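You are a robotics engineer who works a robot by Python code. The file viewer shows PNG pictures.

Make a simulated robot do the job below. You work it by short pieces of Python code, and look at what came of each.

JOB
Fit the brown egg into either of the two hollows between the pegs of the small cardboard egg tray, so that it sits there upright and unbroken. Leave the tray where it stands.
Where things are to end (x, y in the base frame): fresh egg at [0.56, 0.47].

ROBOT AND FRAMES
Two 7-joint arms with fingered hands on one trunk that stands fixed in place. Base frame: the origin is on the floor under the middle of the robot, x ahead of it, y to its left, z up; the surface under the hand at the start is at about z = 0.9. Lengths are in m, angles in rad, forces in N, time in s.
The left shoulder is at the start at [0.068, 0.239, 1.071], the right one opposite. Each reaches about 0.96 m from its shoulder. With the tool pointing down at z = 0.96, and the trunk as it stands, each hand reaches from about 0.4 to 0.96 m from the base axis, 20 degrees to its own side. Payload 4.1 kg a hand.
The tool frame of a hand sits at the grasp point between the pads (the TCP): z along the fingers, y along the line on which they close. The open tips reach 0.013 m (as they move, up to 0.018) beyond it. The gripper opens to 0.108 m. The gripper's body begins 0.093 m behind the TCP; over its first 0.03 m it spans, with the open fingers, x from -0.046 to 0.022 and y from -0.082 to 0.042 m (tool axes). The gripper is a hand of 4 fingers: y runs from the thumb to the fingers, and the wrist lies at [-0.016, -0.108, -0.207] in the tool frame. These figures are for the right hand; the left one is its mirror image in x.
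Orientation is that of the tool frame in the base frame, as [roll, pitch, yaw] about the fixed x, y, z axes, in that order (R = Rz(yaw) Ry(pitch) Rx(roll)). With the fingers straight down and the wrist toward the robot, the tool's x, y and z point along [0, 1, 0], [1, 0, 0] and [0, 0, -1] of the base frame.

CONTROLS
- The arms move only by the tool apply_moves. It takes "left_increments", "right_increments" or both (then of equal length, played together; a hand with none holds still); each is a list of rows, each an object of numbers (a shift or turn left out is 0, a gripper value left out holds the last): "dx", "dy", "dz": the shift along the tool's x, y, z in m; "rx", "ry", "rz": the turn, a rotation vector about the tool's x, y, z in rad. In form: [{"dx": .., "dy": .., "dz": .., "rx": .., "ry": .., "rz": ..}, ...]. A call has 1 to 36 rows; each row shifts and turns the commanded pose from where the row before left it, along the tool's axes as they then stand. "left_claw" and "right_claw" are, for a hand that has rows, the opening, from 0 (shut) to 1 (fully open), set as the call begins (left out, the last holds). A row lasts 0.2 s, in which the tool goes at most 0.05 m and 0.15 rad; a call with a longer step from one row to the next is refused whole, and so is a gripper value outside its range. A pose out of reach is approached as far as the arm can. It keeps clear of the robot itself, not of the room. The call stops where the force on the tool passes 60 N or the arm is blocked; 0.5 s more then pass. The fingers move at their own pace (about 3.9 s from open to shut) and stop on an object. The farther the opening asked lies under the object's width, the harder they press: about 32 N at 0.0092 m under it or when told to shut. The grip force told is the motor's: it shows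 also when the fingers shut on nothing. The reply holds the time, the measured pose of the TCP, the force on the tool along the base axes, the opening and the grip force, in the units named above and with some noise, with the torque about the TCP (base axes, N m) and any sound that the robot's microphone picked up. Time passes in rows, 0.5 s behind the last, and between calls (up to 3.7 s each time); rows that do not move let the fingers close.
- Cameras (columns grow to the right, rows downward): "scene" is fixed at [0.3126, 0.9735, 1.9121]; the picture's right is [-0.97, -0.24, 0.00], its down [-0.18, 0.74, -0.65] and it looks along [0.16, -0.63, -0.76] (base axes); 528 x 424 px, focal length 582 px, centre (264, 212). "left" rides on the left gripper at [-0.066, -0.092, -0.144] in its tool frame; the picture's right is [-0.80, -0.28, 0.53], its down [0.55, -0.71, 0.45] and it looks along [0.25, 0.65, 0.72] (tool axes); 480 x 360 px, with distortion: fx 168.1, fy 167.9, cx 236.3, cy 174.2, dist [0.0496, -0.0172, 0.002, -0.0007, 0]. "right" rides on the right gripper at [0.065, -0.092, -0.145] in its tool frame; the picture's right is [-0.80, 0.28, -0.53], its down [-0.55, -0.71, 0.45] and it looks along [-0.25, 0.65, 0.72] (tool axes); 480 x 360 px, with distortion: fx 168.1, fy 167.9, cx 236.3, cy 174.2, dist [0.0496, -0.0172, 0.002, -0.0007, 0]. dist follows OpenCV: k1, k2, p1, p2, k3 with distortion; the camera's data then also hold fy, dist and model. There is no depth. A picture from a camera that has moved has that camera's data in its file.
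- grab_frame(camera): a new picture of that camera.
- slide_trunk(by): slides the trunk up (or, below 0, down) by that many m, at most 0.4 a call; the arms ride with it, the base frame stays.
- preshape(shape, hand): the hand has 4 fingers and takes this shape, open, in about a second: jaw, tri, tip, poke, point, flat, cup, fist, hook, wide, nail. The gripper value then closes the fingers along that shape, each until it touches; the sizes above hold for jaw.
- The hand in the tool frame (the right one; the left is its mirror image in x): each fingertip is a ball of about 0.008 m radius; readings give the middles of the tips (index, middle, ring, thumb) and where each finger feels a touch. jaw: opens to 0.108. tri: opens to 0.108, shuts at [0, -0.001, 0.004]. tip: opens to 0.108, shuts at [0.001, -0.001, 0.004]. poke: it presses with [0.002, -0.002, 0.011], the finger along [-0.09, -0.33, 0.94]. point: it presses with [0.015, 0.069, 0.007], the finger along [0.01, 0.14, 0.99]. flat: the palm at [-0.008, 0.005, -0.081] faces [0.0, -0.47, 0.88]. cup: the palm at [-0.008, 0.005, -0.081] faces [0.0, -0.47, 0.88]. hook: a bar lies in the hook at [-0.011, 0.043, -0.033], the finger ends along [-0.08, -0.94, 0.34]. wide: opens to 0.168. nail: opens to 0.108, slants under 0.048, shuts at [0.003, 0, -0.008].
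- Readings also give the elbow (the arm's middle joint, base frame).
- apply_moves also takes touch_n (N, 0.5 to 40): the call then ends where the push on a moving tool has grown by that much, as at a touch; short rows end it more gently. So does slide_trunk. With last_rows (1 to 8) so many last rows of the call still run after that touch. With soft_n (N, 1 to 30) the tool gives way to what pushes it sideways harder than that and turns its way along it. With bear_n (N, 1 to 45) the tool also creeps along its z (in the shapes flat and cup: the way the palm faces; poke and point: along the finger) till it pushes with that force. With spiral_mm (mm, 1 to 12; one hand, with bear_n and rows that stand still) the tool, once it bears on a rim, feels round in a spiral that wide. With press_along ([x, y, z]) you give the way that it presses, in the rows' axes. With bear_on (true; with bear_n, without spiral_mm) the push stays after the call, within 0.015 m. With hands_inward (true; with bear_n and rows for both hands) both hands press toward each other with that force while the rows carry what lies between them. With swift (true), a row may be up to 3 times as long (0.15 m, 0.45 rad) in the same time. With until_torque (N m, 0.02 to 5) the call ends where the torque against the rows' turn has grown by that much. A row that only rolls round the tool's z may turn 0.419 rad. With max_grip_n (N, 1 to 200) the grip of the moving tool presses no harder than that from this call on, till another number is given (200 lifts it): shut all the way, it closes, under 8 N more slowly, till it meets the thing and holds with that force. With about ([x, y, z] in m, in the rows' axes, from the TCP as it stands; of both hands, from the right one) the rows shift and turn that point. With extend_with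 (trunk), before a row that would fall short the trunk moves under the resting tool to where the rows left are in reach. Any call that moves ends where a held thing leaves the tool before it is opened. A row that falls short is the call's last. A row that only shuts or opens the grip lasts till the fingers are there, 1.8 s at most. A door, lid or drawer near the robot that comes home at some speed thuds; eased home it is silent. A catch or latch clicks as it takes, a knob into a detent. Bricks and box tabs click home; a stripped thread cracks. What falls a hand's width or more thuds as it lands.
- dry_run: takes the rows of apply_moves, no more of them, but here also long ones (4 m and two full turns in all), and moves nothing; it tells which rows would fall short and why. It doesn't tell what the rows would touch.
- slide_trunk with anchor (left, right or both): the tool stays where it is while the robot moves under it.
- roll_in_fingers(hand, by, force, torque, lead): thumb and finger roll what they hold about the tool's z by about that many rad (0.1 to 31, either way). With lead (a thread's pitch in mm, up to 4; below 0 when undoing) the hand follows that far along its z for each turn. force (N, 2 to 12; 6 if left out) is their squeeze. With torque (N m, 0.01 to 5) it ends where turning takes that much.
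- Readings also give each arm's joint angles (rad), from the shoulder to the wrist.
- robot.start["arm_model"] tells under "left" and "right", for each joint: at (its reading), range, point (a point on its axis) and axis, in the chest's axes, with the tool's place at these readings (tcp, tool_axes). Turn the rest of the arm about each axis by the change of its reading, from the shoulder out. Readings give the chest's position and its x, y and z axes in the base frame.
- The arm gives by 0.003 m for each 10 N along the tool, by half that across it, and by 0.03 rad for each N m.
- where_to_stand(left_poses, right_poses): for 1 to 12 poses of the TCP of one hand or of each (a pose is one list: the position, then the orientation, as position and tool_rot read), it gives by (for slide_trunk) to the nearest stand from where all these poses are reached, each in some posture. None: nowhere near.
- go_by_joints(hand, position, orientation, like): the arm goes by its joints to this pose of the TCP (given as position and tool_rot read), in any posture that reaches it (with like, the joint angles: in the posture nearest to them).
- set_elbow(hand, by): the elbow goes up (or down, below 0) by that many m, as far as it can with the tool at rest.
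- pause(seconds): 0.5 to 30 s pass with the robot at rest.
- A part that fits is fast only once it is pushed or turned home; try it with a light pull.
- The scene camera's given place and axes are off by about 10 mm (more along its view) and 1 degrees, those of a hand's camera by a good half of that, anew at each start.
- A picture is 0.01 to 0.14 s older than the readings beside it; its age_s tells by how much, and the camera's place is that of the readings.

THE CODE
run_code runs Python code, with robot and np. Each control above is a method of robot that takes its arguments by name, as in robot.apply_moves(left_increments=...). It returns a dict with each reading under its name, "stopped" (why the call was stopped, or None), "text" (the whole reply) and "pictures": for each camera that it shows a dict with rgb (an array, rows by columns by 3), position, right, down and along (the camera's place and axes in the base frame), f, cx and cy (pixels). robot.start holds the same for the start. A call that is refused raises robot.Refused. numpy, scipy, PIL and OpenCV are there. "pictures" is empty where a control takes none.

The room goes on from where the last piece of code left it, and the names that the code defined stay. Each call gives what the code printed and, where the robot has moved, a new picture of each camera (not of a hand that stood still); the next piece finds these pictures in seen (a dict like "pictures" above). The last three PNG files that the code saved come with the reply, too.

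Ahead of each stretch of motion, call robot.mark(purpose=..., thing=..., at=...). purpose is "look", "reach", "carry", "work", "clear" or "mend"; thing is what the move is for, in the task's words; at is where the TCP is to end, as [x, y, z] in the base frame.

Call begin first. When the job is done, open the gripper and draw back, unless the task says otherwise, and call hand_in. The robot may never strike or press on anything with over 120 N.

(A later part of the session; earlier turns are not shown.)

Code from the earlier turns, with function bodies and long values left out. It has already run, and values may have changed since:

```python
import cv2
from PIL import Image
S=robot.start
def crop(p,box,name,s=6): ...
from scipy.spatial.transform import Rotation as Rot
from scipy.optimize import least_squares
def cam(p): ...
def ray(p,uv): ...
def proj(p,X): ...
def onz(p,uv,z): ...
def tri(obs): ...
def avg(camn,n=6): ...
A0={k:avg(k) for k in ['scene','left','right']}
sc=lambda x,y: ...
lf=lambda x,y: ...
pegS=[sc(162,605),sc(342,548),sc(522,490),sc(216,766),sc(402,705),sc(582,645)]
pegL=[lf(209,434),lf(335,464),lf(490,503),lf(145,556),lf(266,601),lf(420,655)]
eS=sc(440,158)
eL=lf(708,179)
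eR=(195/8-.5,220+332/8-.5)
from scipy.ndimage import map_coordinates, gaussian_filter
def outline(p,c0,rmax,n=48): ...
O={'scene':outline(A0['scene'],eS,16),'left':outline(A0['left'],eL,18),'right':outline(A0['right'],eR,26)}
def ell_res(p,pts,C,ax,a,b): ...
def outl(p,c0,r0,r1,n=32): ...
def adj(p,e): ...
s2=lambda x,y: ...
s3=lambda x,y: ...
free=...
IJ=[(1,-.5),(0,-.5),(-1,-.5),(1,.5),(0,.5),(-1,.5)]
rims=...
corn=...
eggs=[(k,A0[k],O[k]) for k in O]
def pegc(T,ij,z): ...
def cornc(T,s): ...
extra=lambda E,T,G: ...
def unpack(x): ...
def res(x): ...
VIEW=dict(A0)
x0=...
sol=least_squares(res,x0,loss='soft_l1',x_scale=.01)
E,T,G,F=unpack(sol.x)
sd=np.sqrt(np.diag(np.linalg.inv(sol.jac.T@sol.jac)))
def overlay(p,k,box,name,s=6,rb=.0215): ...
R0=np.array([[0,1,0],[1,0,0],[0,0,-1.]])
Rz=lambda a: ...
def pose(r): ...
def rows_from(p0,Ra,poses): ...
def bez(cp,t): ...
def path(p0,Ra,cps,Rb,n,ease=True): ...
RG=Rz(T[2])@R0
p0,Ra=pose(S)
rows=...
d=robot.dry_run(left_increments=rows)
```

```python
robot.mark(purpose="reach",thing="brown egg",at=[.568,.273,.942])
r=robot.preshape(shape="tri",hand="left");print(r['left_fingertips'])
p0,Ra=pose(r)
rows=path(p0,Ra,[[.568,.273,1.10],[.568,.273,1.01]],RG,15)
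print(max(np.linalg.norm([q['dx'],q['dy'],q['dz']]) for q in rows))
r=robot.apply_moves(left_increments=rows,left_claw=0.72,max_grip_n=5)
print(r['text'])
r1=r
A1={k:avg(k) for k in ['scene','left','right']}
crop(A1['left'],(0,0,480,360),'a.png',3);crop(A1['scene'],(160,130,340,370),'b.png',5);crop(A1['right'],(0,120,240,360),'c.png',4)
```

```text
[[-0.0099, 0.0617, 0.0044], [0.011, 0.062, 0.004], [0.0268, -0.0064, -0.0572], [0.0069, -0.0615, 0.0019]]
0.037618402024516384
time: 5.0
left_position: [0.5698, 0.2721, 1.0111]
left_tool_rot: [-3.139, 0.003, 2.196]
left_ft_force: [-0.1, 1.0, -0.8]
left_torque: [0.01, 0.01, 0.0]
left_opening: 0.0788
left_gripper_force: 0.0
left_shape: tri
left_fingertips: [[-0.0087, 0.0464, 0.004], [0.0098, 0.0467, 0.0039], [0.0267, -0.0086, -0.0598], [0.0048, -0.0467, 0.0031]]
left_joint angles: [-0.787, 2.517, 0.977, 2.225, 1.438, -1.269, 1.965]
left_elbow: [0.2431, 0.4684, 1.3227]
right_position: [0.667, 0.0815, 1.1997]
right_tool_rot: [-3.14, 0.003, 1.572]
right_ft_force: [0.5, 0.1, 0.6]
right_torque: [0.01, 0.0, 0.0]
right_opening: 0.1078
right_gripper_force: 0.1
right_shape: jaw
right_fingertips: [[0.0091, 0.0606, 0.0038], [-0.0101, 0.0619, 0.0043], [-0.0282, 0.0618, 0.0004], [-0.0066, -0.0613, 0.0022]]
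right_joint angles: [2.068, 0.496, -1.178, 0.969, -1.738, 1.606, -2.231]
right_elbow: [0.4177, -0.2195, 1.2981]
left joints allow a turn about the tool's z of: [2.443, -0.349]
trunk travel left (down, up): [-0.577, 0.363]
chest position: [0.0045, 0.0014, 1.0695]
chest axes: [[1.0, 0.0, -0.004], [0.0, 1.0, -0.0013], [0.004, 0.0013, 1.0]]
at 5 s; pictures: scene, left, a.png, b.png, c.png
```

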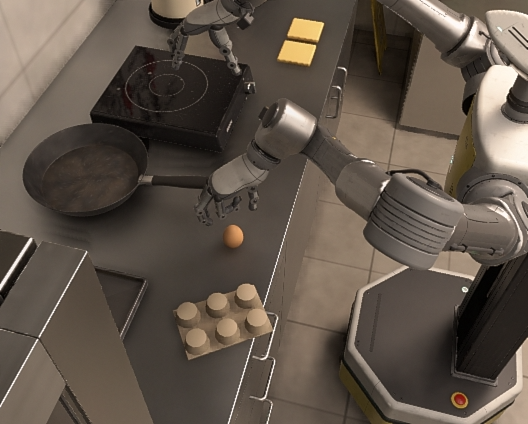

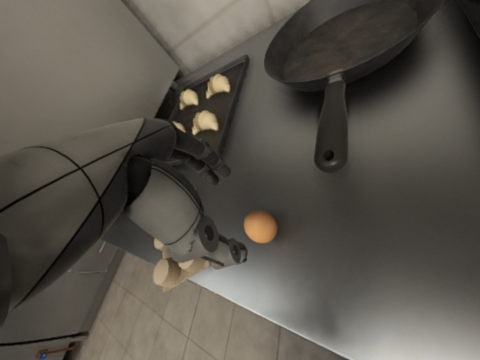

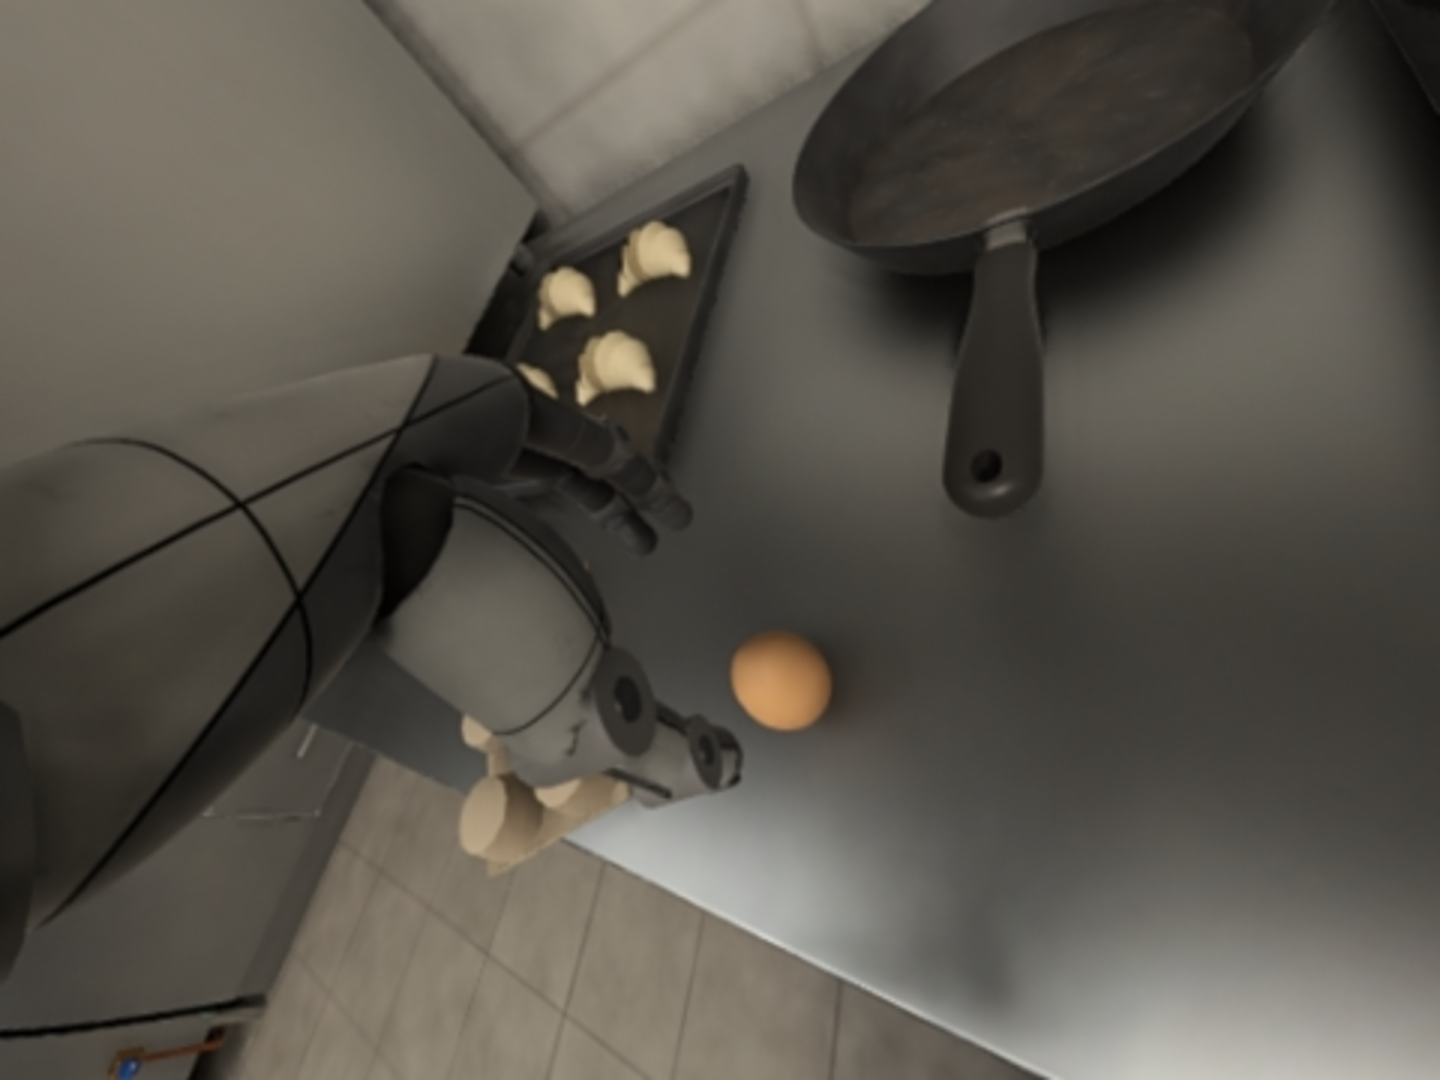

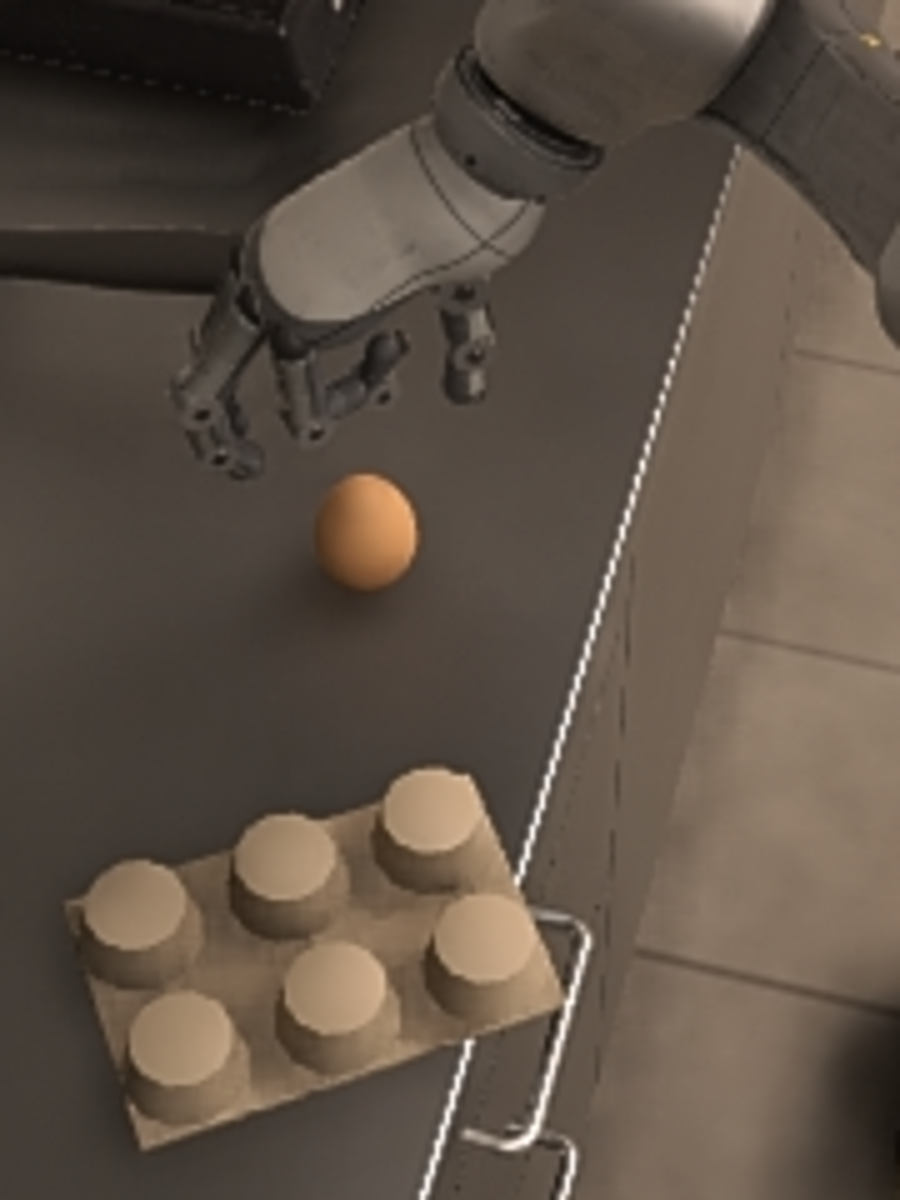

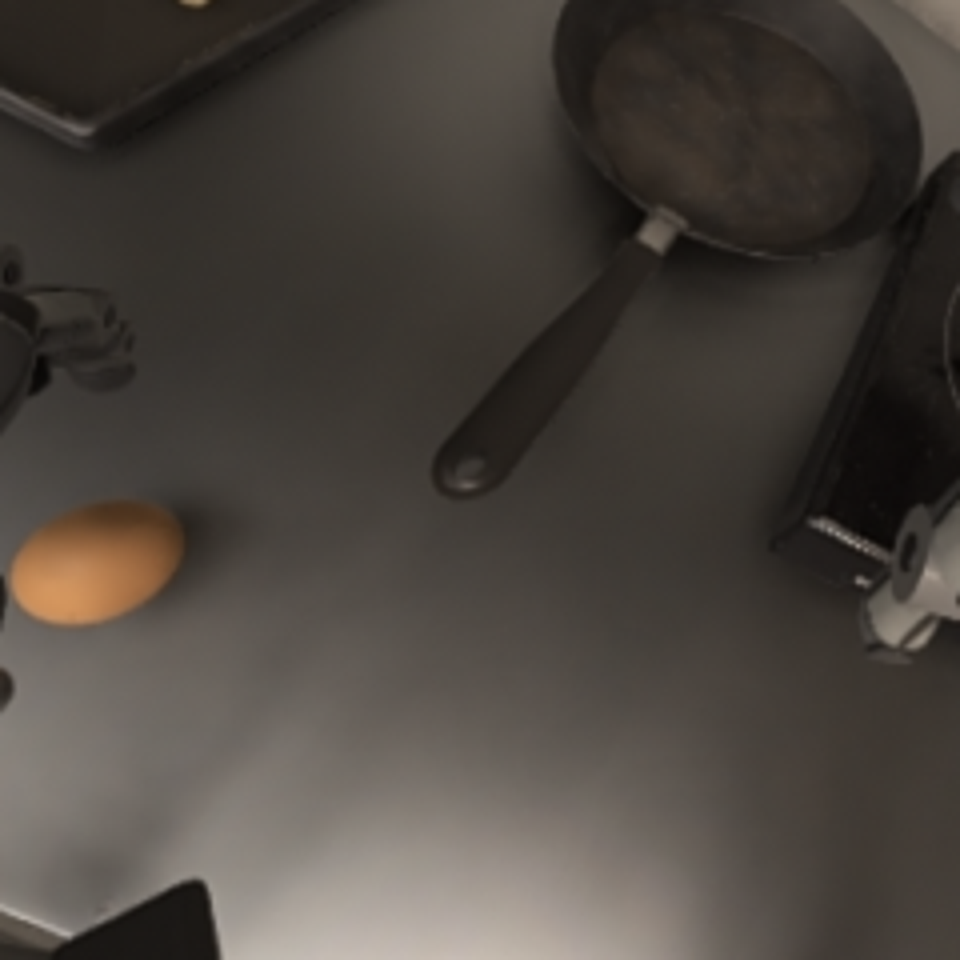

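```python
def tips(r):
    p,R=pose(r); return p+np.array(r['left_fingertips'])@R.T
def sph(q,C,a,b=None):
    b=b or a; M=np.diag([a,a,b]); c=np.linalg.solve(M,q['position']-C); d=np.linalg.norm(c); n=c/d
    u=np.cross(n,[1,0.3,0]);u/=np.linalg.norm(u);w=np.cross(n,u);t=np.linspace(0,2*np.pi,40)[:,None]
    return C+(n/d+np.sqrt(1-1/d**2)*(np.cos(t)*u+np.sin(t)*w))@M
def ov(p,k,box,name,s,curves,gam=1.0):
    q=adj(p,E[k]); im=(255*(p.get('f32',p['rgb'])[box[1]:box[3],box[0]:box[2]]/255.)**gam).clip(0,255).astype(np.uint8)
    im=cv2.resize(im,None,fx=s,fy=s,interpolation=cv2.INTER_CUBIC)
    for X,col in curves(q):
        uv=(proj(q,X)+.5-box[:2])*s; cv2.polylines(im,[uv.round().astype(np.int32)],True,col,1)
    Image.fromarray(im).save(name)
tp1=tips(r1)
cv=lambda q:[(sph(q,t,.008),(0,255,0)) for t in tp1]+[(sph(q,G[:3],G[3],G[4]),(0,128,255))]
ov(A1['left'],'left',(185,145,295,275),'a.png',8,cv,.6)
ov(A1['scene'],'scene',(185,180,275,255),'b.png',11,cv,.6)
ov(A1['right'],'right',(0,175,70,305),'c.png',8,cv,.6)
g=robot.grab_frame(camera='left');print(g.keys())
```

```text
dict_keys(['stopped', 'text', 'taken', 'pictures'])
at 5 s; pictures: a.png, b.png, c.png
```

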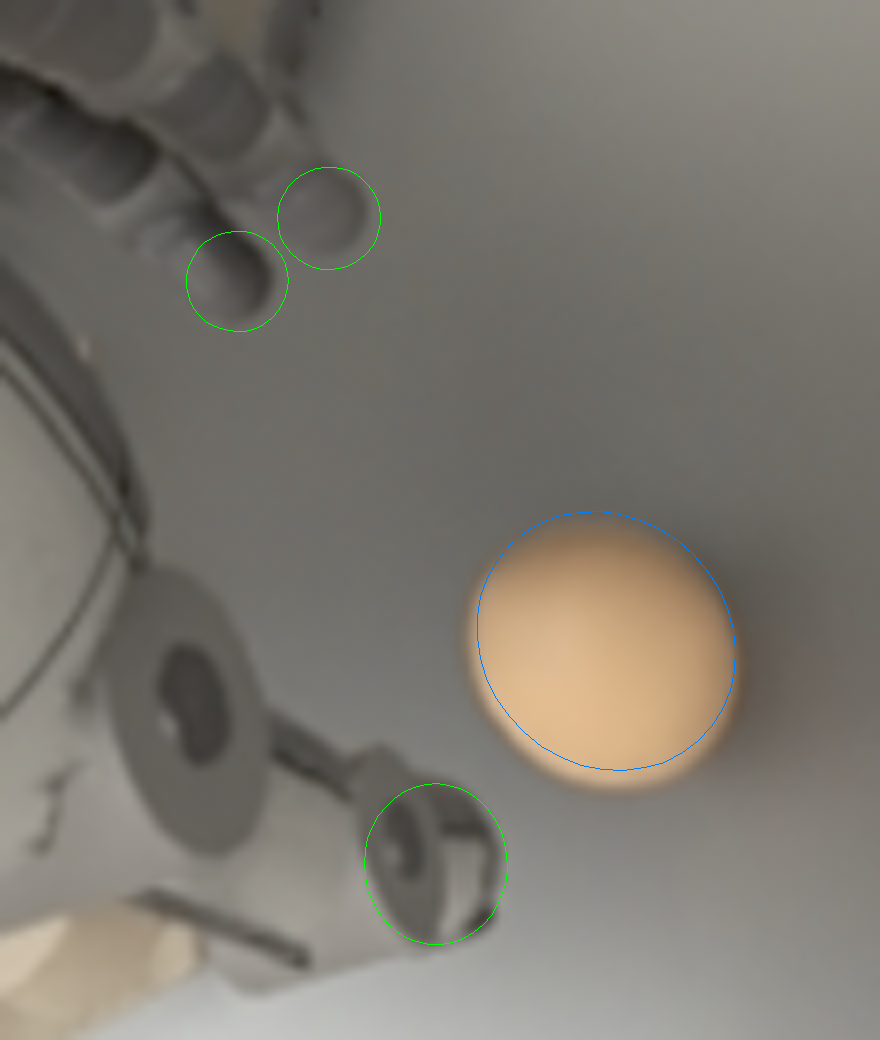

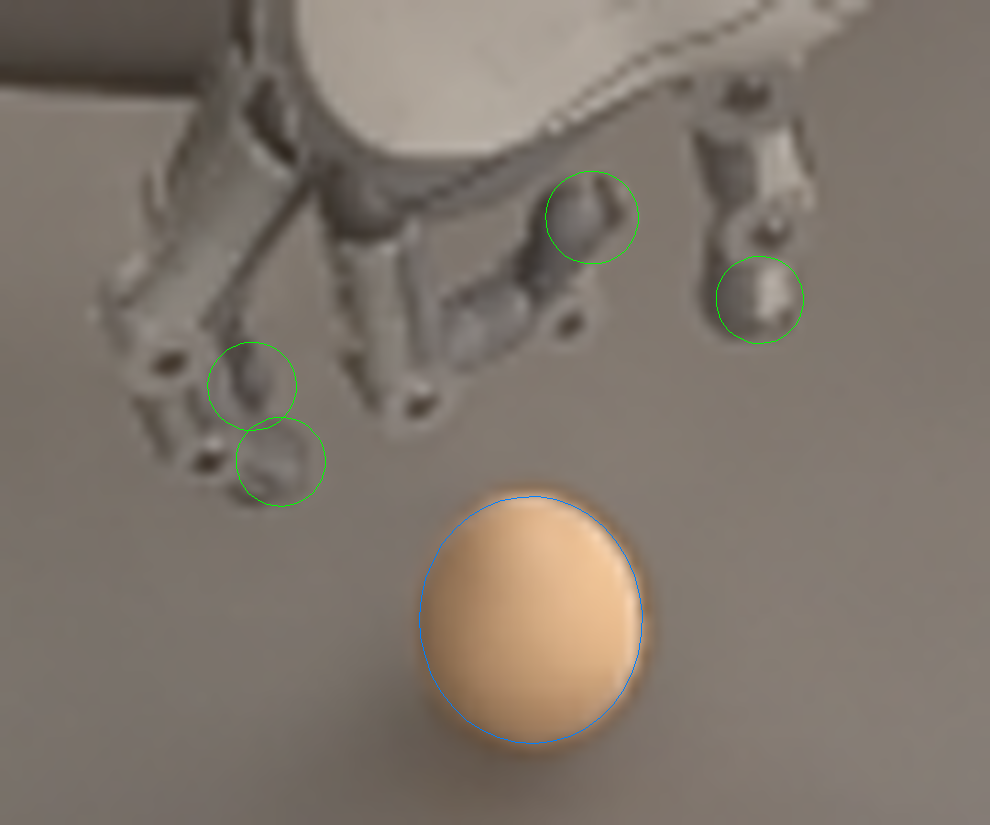

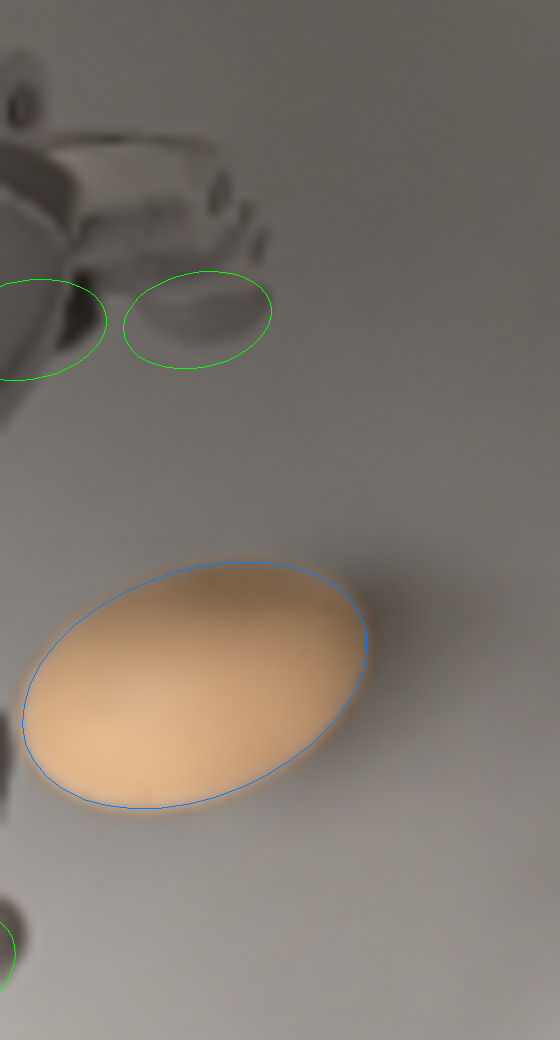

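```python
px=lambda box,s,x,y:(box[0]+x/s-.5,box[1]+y/s-.5)
tipobs=[('left',A1['left'],tp1[0],px((185,145),8,322,213),.6),('left',A1['left'],tp1[1],px((185,145),8,228,274),.6),('left',A1['left'],tp1[3],px((185,145),8,434,856),1.),
('scene',A1['scene'],tp1[1],px((185,180),11,268,462),.6),('scene',A1['scene'],tp1[2],px((185,180),11,580,218),.6),('scene',A1['scene'],tp1[3],px((185,180),11,749,298),.5),
('right',A1['right'],tp1[1],px((0,175),8,200,304),1.2),('right',A1['right'],tp1[3],proj(adj(A1['right'],E['right']),tp1[3])[0]+[1.5,-2],1.5)]
VIEW['left1']=A1['left']
free[0]['left1']=s3(987,464); free[4]['left1']=s3(1007,236); free[5]['left1']=s3(741,166); free[6]['left1']=s3(651,392); free[7]['left1']=s3(687,276); free[8]['left1']=s3(582,404);free[9]['left1']=s3(623,296)
corn.append(('left',A1['left'],(-1,1),s3(489,876))); corn.append(('scene',A1['scene'],(-1,-1),px((160,130),5,469,773)))
rims.append(('scene',A1['scene'],2,outl(A1['scene'],px((160,130),5,432,809),6.5,12)))
eggs.append(('left',A1['left'],outline(A1['left'],s3(781,680),22)))
def extra(E,T,G):
    r=[]
    for k,p,X,uv,s in tipobs: r+=list((proj(adj(p,E[k]),X)[0]-uv)/s)
    return r
def refit():
    global sol,E,T,G,F
    sol=least_squares(res,sol.x,loss='soft_l1',x_scale=.01)
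    E,T,G,F=unpack(sol.x);print(sol.cost,E,T,G,sep='\n')
    sd=np.sqrt(np.diag(np.linalg.inv(sol.jac.T@sol.jac)));print(sd[18:32])
    print('hollow',pegc(T,(.5,0),T[8])); print(np.array(extra(E,T,G)).round(1))
refit()
ov(A1['left'],'left',(185,145,295,275),'a.png',8,cv,.6)
ov(A1['scene'],'scene',(185,180,275,255),'b.png',11,cv,.6)
print(np.array(r1['left_position']),pose(r1)[1].T@(A1['left']['position']-pose(r1)[0]),pose(S)[1].T@(A0['left']['position']-pose(S)[0]))
```

```text
54.40087672210255
{'scene': array([-0.0069,  0.0008,  0.0042, -0.0183, -0.0031, -0.0145]), 'left': array([0.0095, 0.0045, 0.0031, 0.0013, 0.0075, 0.0096]), 'right': array([ 0.0003, -0.0044, -0.0087, -0.0043,  0.0065,  0.005 ])}
[0.5332 0.456  0.6227 0.06   0.9284 0.0193 0.0845 0.0544 0.9038]
[0.5657 0.2723 0.9277 0.0212 0.0276]
[0.0011 0.0007 0.005  0.0003 0.0014 0.0001 0.0007 0.0007 0.0014 0.0005 0.0007 0.0009 0.0002 0.001 ]
hollow [0.5576 0.4735 0.9038]
[ -0.   -0.    0.4   0.6  -0.4   0.1  -0.1   0.   -0.2  -0.3  -0.6  -0.1 -16.8   1.    0.3  -0.5]
[0.5698 0.2721 1.0111] [-0.0643 -0.0916 -0.1467] [-0.0655 -0.0899 -0.145 ]
at 5 s; pictures: a.png, b.png
```

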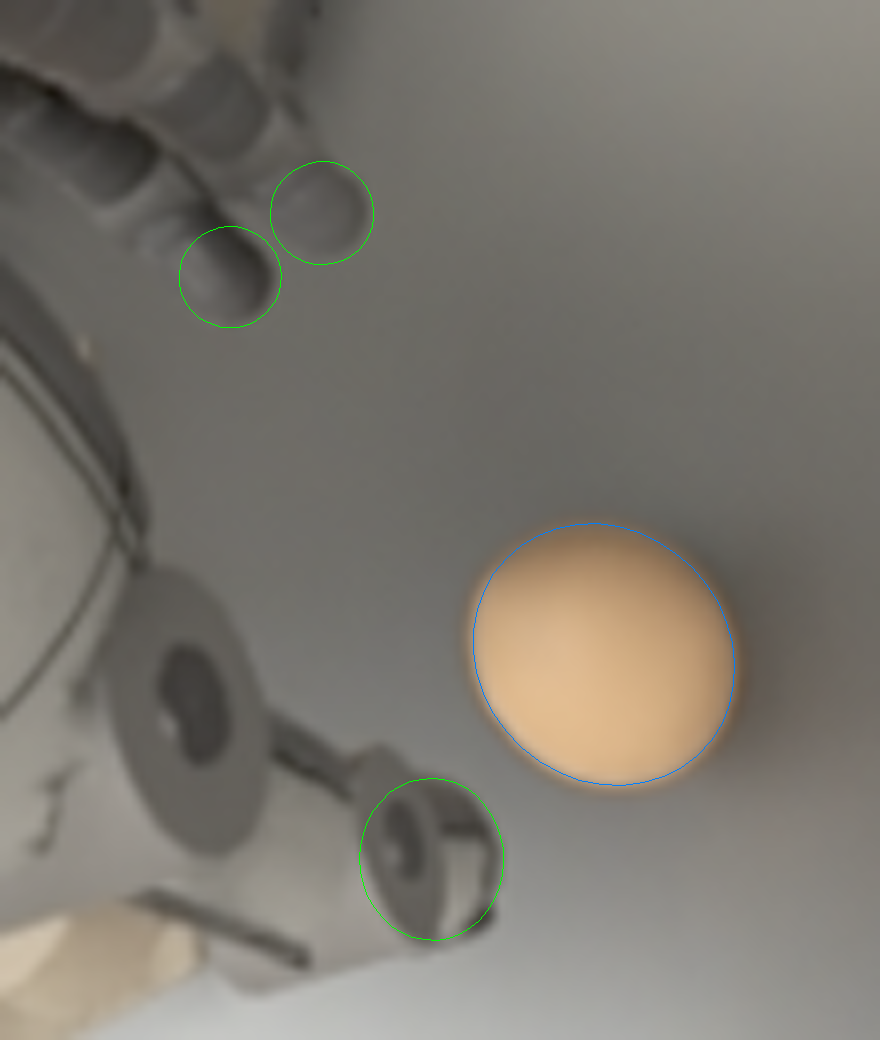

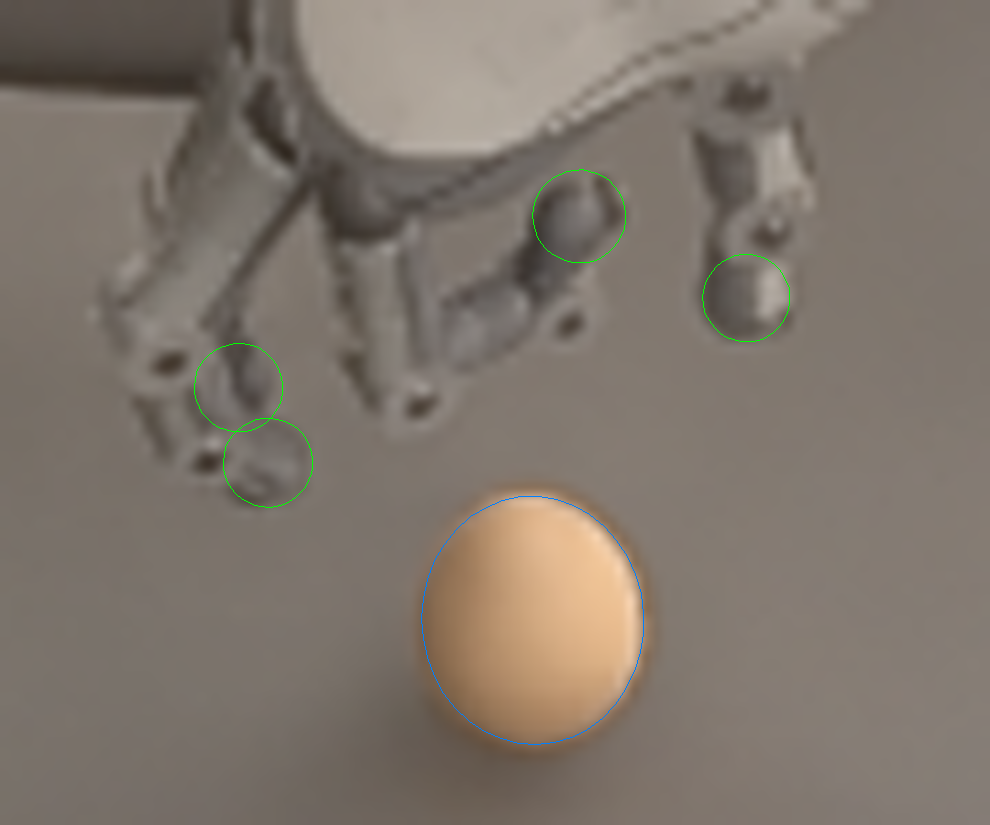

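```python
for rr,pp in ((S,S['pictures']['left']),(r1,r1['pictures'].get('left')),(r1,seen['left'] if 'left' in seen else None)):
    if pp is None: continue
    p,R=pose(rr); c,Rc,_,_=cam(pp); print(R.T@(c-p),Rot.from_matrix(R.T@Rc).as_rotvec(),c)
for i in range(3):
    g=robot.grab_frame(camera='left');print(g['pictures']['left']['position'],g['pictures']['left']['along'],g['text'])
print(A1['left']['position'],A0['left']['position'])
tipobs[6]=('right',A1['right'],tp1[0],px((0,175),8,200,304),1.2)
refit()
```

```text
[-0.0655 -0.0899 -0.145 ] [-0.5989 -0.8412 -2.4677] [0.3209 0.4407 1.2753]
[-0.0643 -0.0916 -0.1467] [-0.5984 -0.8381 -2.4681] [0.5332 0.1669 1.1582]
[0.5332 0.1669 1.1582] [ 0.3792  0.579  -0.7217] taken
[0.5332 0.1669 1.1582] [ 0.3792  0.579  -0.7217] taken
[0.5332 0.1669 1.1582] [ 0.3792  0.579  -0.7217] taken
[0.5332 0.1669 1.1582] [0.3209 0.4407 1.2753]
37.789037453372046
{'scene': array([-0.0066,  0.001 ,  0.0044, -0.0181, -0.0034, -0.0142]), 'left': array([0.0095, 0.0045, 0.0033, 0.0015, 0.0078, 0.0094]), 'right': array([ 0.0014, -0.0048, -0.0074, -0.0062,  0.0039,  0.0059])}
[0.5334 0.4559 0.6226 0.06   0.9282 0.0193 0.0845 0.0544 0.9036]
[0.5658 0.2722 0.9276 0.0212 0.0276]
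[0.0011 0.0007 0.005  0.0003 0.0014 0.0001 0.0007 0.0007 0.0014 0.0005 0.0007 0.0009 0.0002 0.001 ]
hollow [0.5577 0.4734 0.9036]
[-0.2  0.   0.3  0.6 -0.5  0.2 -0.   0.1 -0.1 -0.3 -0.5 -0.1  0.2  0.2 -0.2 -0.2]
at 5 s; pictures: none, as the robot has not moved
```

```python
RG=Rz(T[2])@R0
pg=np.r_[G[:2],0.939]-RG@np.array([.001,.001,0]);print(pg)
robot.mark(purpose="reach",thing="brown egg",at=[float(v) for v in pg])
p0,Ra=pose(r1)
r=robot.apply_moves(left_increments=path(p0,Ra,[pg+[0,0,.035],pg],RG,8),left_claw=0.58,max_grip_n=5)
print(r['text']);r2=r
A2={k:avg(k) for k in ['scene','left','right']}
tp2=tips(r2)
cv=lambda q:[(sph(q,t,.008),(0,255,0)) for t in tp2]+[(sph(q,G[:3],G[3],G[4]),(0,128,255))]
ov(A2['left'],'left',(175,145,295,275),'a.png',8,cv,.6)
ov(A2['scene'],'scene',(185,195,275,270),'b.png',11,cv,.6)
ov(A2['right'],'right',(0,195,90,315),'c.png',8,cv,.6)
p,R=pose(r2);print(R.T@(G[:3]-p),R.T@(A2['left']['position']-p))
```

```text
[0.5656 0.2708 0.939 ]
time: 6.9
left_position: [0.5634, 0.2706, 0.9406]
left_tool_rot: [3.137, -0.004, 2.197]
left_ft_force: [0.1, -0.1, -0.3]
left_torque: [-0.02, -0.04, -0.02]
left_opening: 0.0623
left_gripper_force: 0.2
left_shape: tri
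left_fingertips: [[-0.0089, 0.0374, 0.0036], [0.0104, 0.0387, 0.0044], [0.0266, -0.0081, -0.0592], [0.004, -0.0388, 0.0031]]
left_joint angles: [-0.911, 2.56, 0.909, 2.29, 1.243, -1.21, 2.136]
left_elbow: [0.2721, 0.4601, 1.3032]
right_position: [0.667, 0.0814, 1.1997]
right_tool_rot: [-3.14, 0.003, 1.572]
right_ft_force: [0.5, -0.2, 0.3]
right_torque: [0.02, 0.03, 0.01]
right_opening: 0.1078
right_gripper_force: 0.0
right_shape: jaw
right_fingertips: [[0.0091, 0.0606, 0.0038], [-0.0101, 0.0619, 0.0043], [-0.0282, 0.0618, 0.0004], [-0.0066, -0.0613, 0.0022]]
right_joint angles: [2.07, 0.496, -1.178, 0.969, -1.738, 1.607, -2.232]
right_elbow: [0.4177, -0.2195, 1.2981]
left joints allow a turn about the tool's z of: [1.222, -0.175]
trunk travel left (down, up): [-0.577, 0.363]
chest position: [0.0044, 0.0016, 1.0694]
chest axes: [[1.0, 0.0, -0.0041], [0.0, 1.0, -0.0013], [0.0041, 0.0013, 1.0]]
[-0.0002  0.0029  0.013 ] [-0.0651 -0.0894 -0.1443]
at 7 s; pictures: scene, left, a.png, b.png, c.png
```

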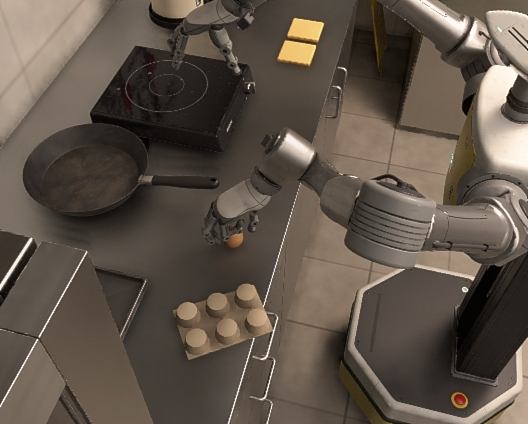

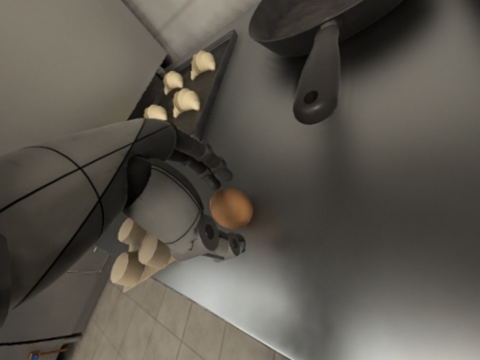

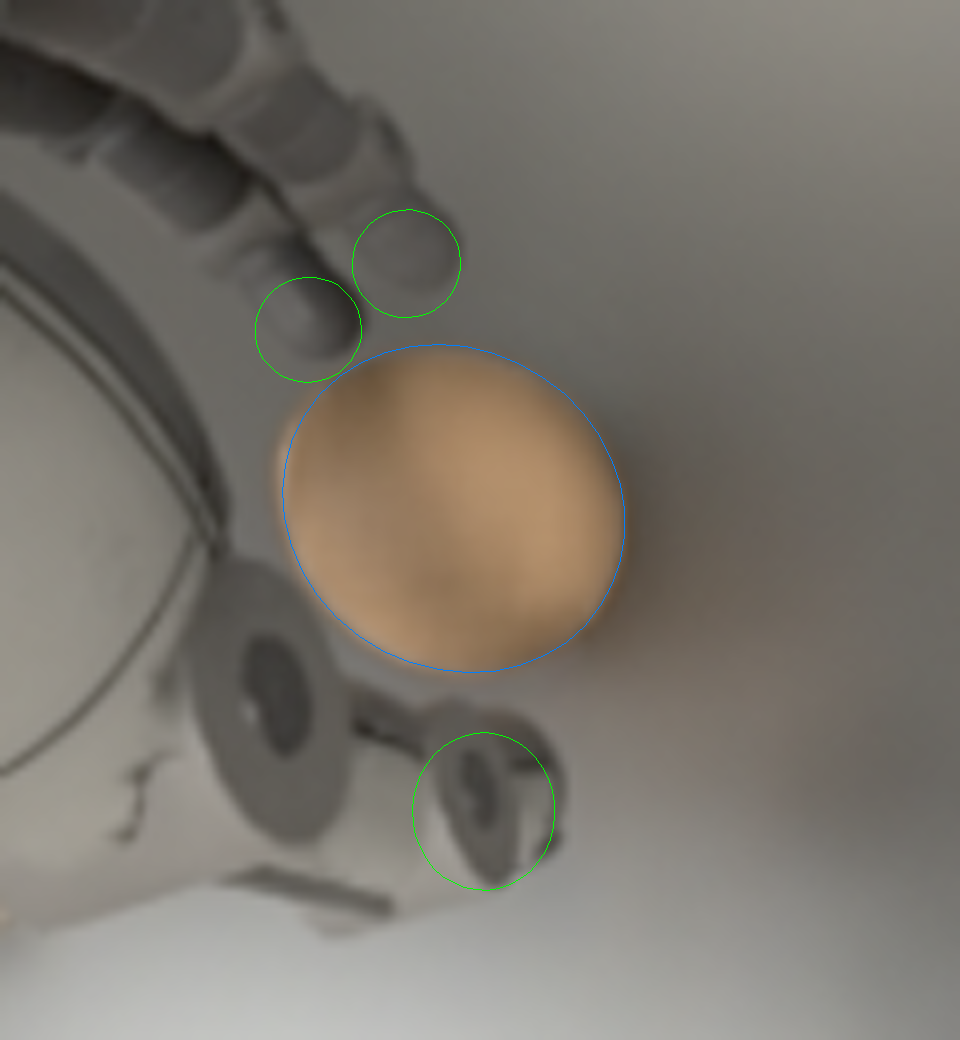

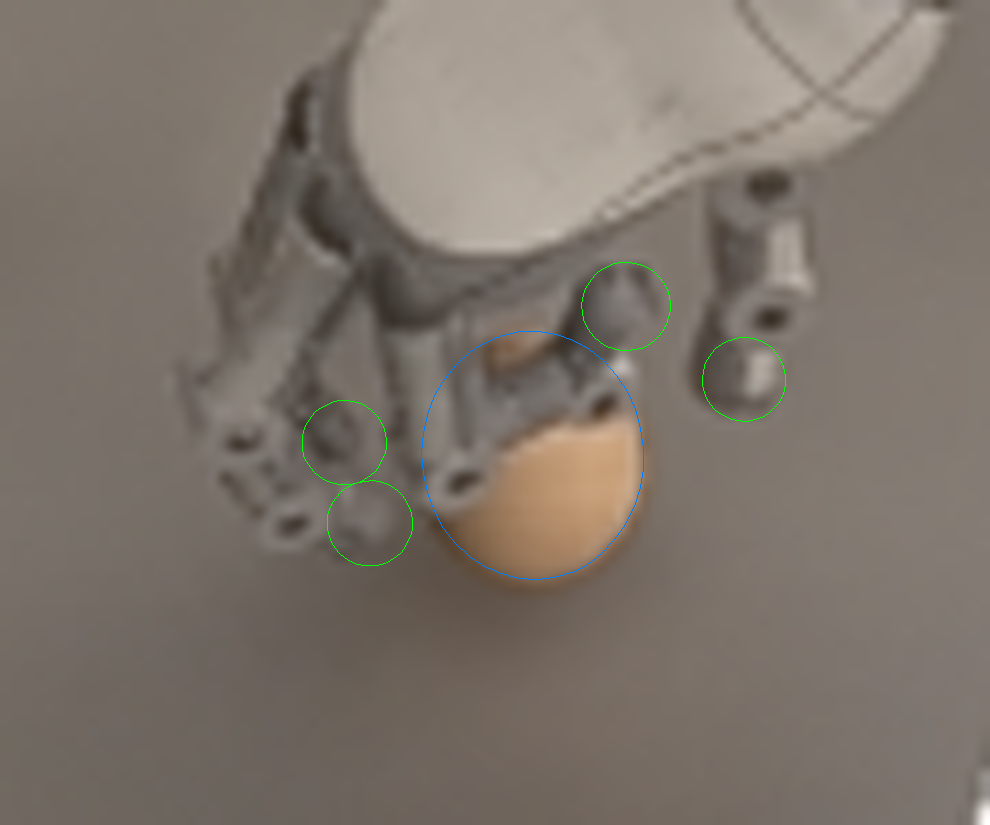

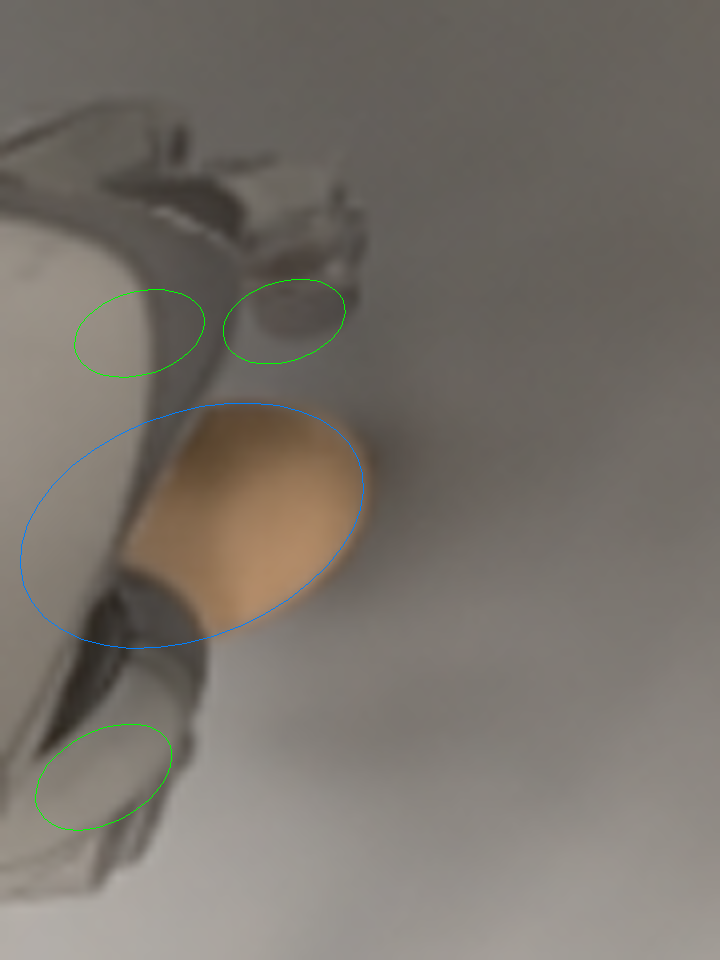

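```python
r=robot.apply_moves(left_increments=[{"dz":0.0}]*2,left_claw=0.0,max_grip_n=5)
def show(r): print('\n'.join(l for l in r['text'].split('\n') if not l.startswith(('right','chest','trunk'))))
show(r);r3=r
A3={k:avg(k) for k in ['scene','left']}
tp2=tips(r3)
ov(A3['left'],'left',(175,145,295,275),'a.png',8,cv,.6)
ov(A3['scene'],'scene',(185,195,275,270),'b.png',11,cv,.6)
p,R=pose(r3);print(R.T@(G[:3]-p),R.T@(A3['left']['position']-p))
```

```text
time: 9.2
left_position: [0.5634, 0.2708, 0.941]
left_tool_rot: [3.137, -0.004, 2.197]
left_ft_force: [-0.2, 0.6, 1.2]
left_mean force: [-0.06, -0.02, 0.32]
left_torque: [-0.02, 0.02, -0.03]
left_opening: 0.0316
left_gripper_force: 4.4
left_shape: tri
left_fingertips: [[-0.0093, 0.0216, 0.0038], [0.0091, 0.0222, 0.005], [0.0271, -0.0067, -0.0662], [0.0014, -0.0268, 0.0027]]
left_touch: [[-0.0067, 0.0159, 0.0056], [0.0055, 0.0169, 0.0079], -, [0.0015, -0.022, 0.0053]]
left_joint angles: [-0.909, 2.56, 0.909, 2.288, 1.243, -1.21, 2.135]
left_elbow: [0.2721, 0.4601, 1.3032]
left joints allow a turn about the tool's z of: [1.222, -0.175]
[-0.0003  0.0028  0.0134] [-0.0652 -0.0895 -0.1444]
at 9 s; pictures: scene, left, a.png, b.png
```

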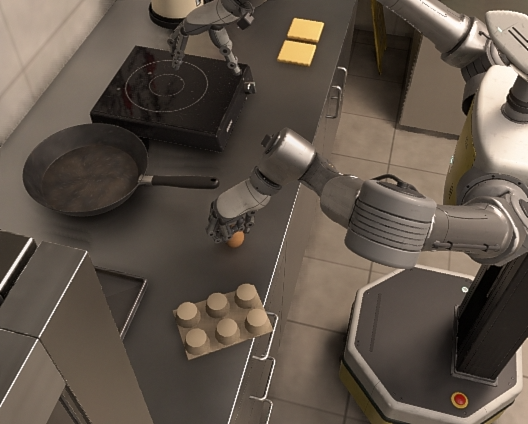

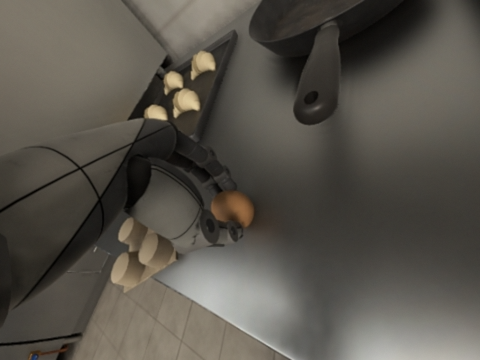

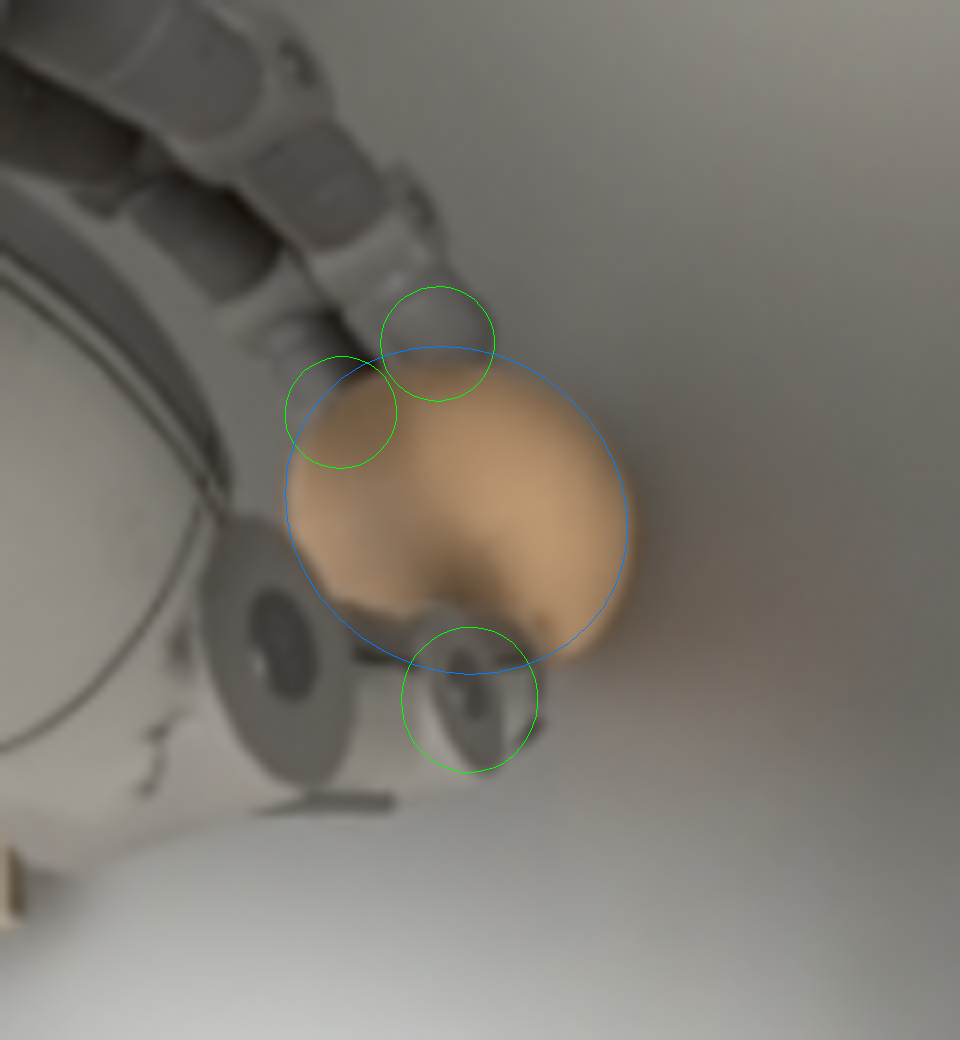

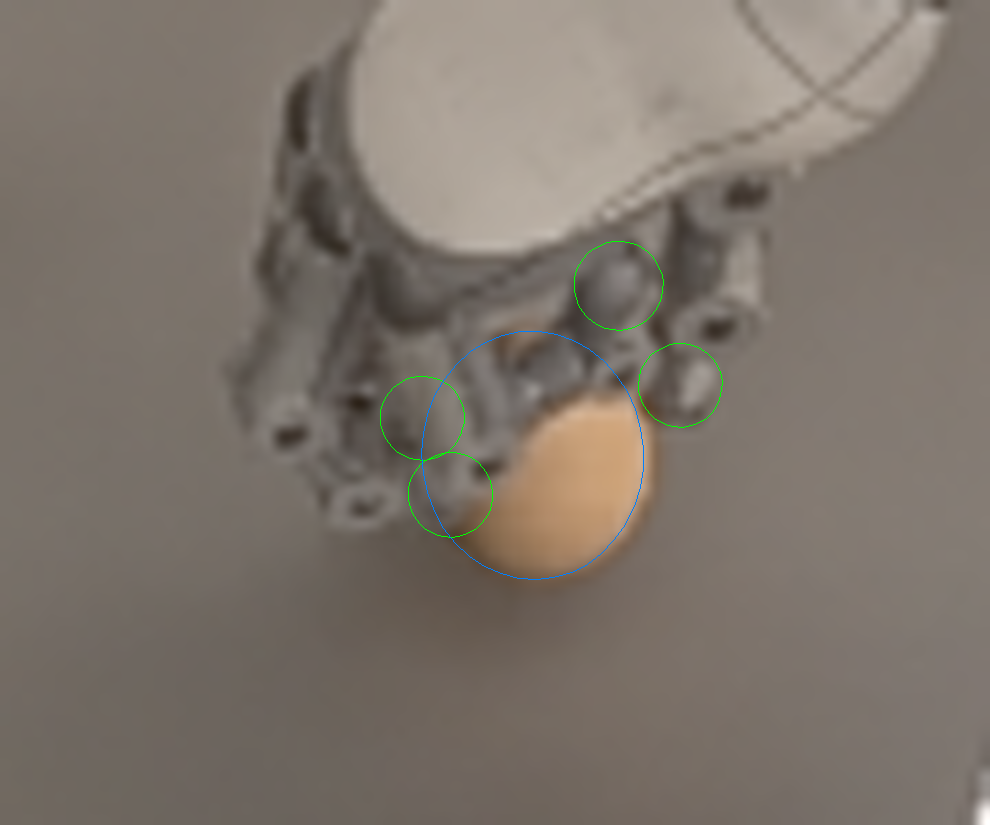

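```python
H=pegc(T,(.5,0),T[8])
robot.mark(purpose="carry",thing="brown egg",at=[float(H[0]),float(H[1]),0.943])
r=robot.apply_moves(left_increments=[{"dz":-d} for d in (.001,.002,.003,.004)],max_grip_n=5)
show(r);r4=r
A4={k:avg(k) for k in ['scene','left']}
box=(190,165,280,255)
im=np.hstack([a['left']['rgb'][box[1]:box[3],box[0]:box[2]] for a in (A3,A4)])
Image.fromarray(cv2.resize((255*(im/255.)**.6).astype(np.uint8),None,fx=8,fy=8,interpolation=cv2.INTER_CUBIC)).save('a.png')
def eggmask(p):
    im=p.get('f32',p['rgb'].astype(float)); m=((im[...,0]-im[...,2])/(im.sum(2)+10)>.22)&((im[...,0]-im[...,1])/(im.sum(2)+10)>.11)
    m[:box[1]]=0;m[box[3]:]=0;m[:,:box[0]]=0;m[:,box[2]:]=0
    y,x=np.nonzero(m);return len(x),x.mean(),y.mean()
print(eggmask(A3['left']),eggmask(A4['left']))
```

```text
time: 10.4
left_position: [0.5641, 0.2717, 0.9491]
left_tool_rot: [3.137, -0.002, 2.197]
left_ft_force: [1.3, -0.1, -0.5]
left_torque: [0.02, 0.01, 0.0]
left_opening: 0.0321
left_gripper_force: 5.2
left_shape: tri
left_fingertips: [[-0.0101, 0.0204, 0.0044], [0.009, 0.0223, 0.0041], [0.0279, -0.0062, -0.0694], [0.0014, -0.0268, 0.0027]]
left_touch: [[-0.0082, 0.015, 0.0064], [0.0059, 0.0176, 0.0084], -, [0.0007, -0.0208, 0.0045]]
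left_joint angles: [-0.888, 2.553, 0.915, 2.286, 1.269, -1.216, 2.117]
left_elbow: [0.2689, 0.4598, 1.3038]
left joints allow a turn about the tool's z of: [1.222, -0.175]
(966, np.float64(234.40579710144928), np.float64(206.99171842650102)) (968, np.float64(234.42871900826447), np.float64(206.82747933884298))
at 10 s; pictures: scene, left, a.png
```

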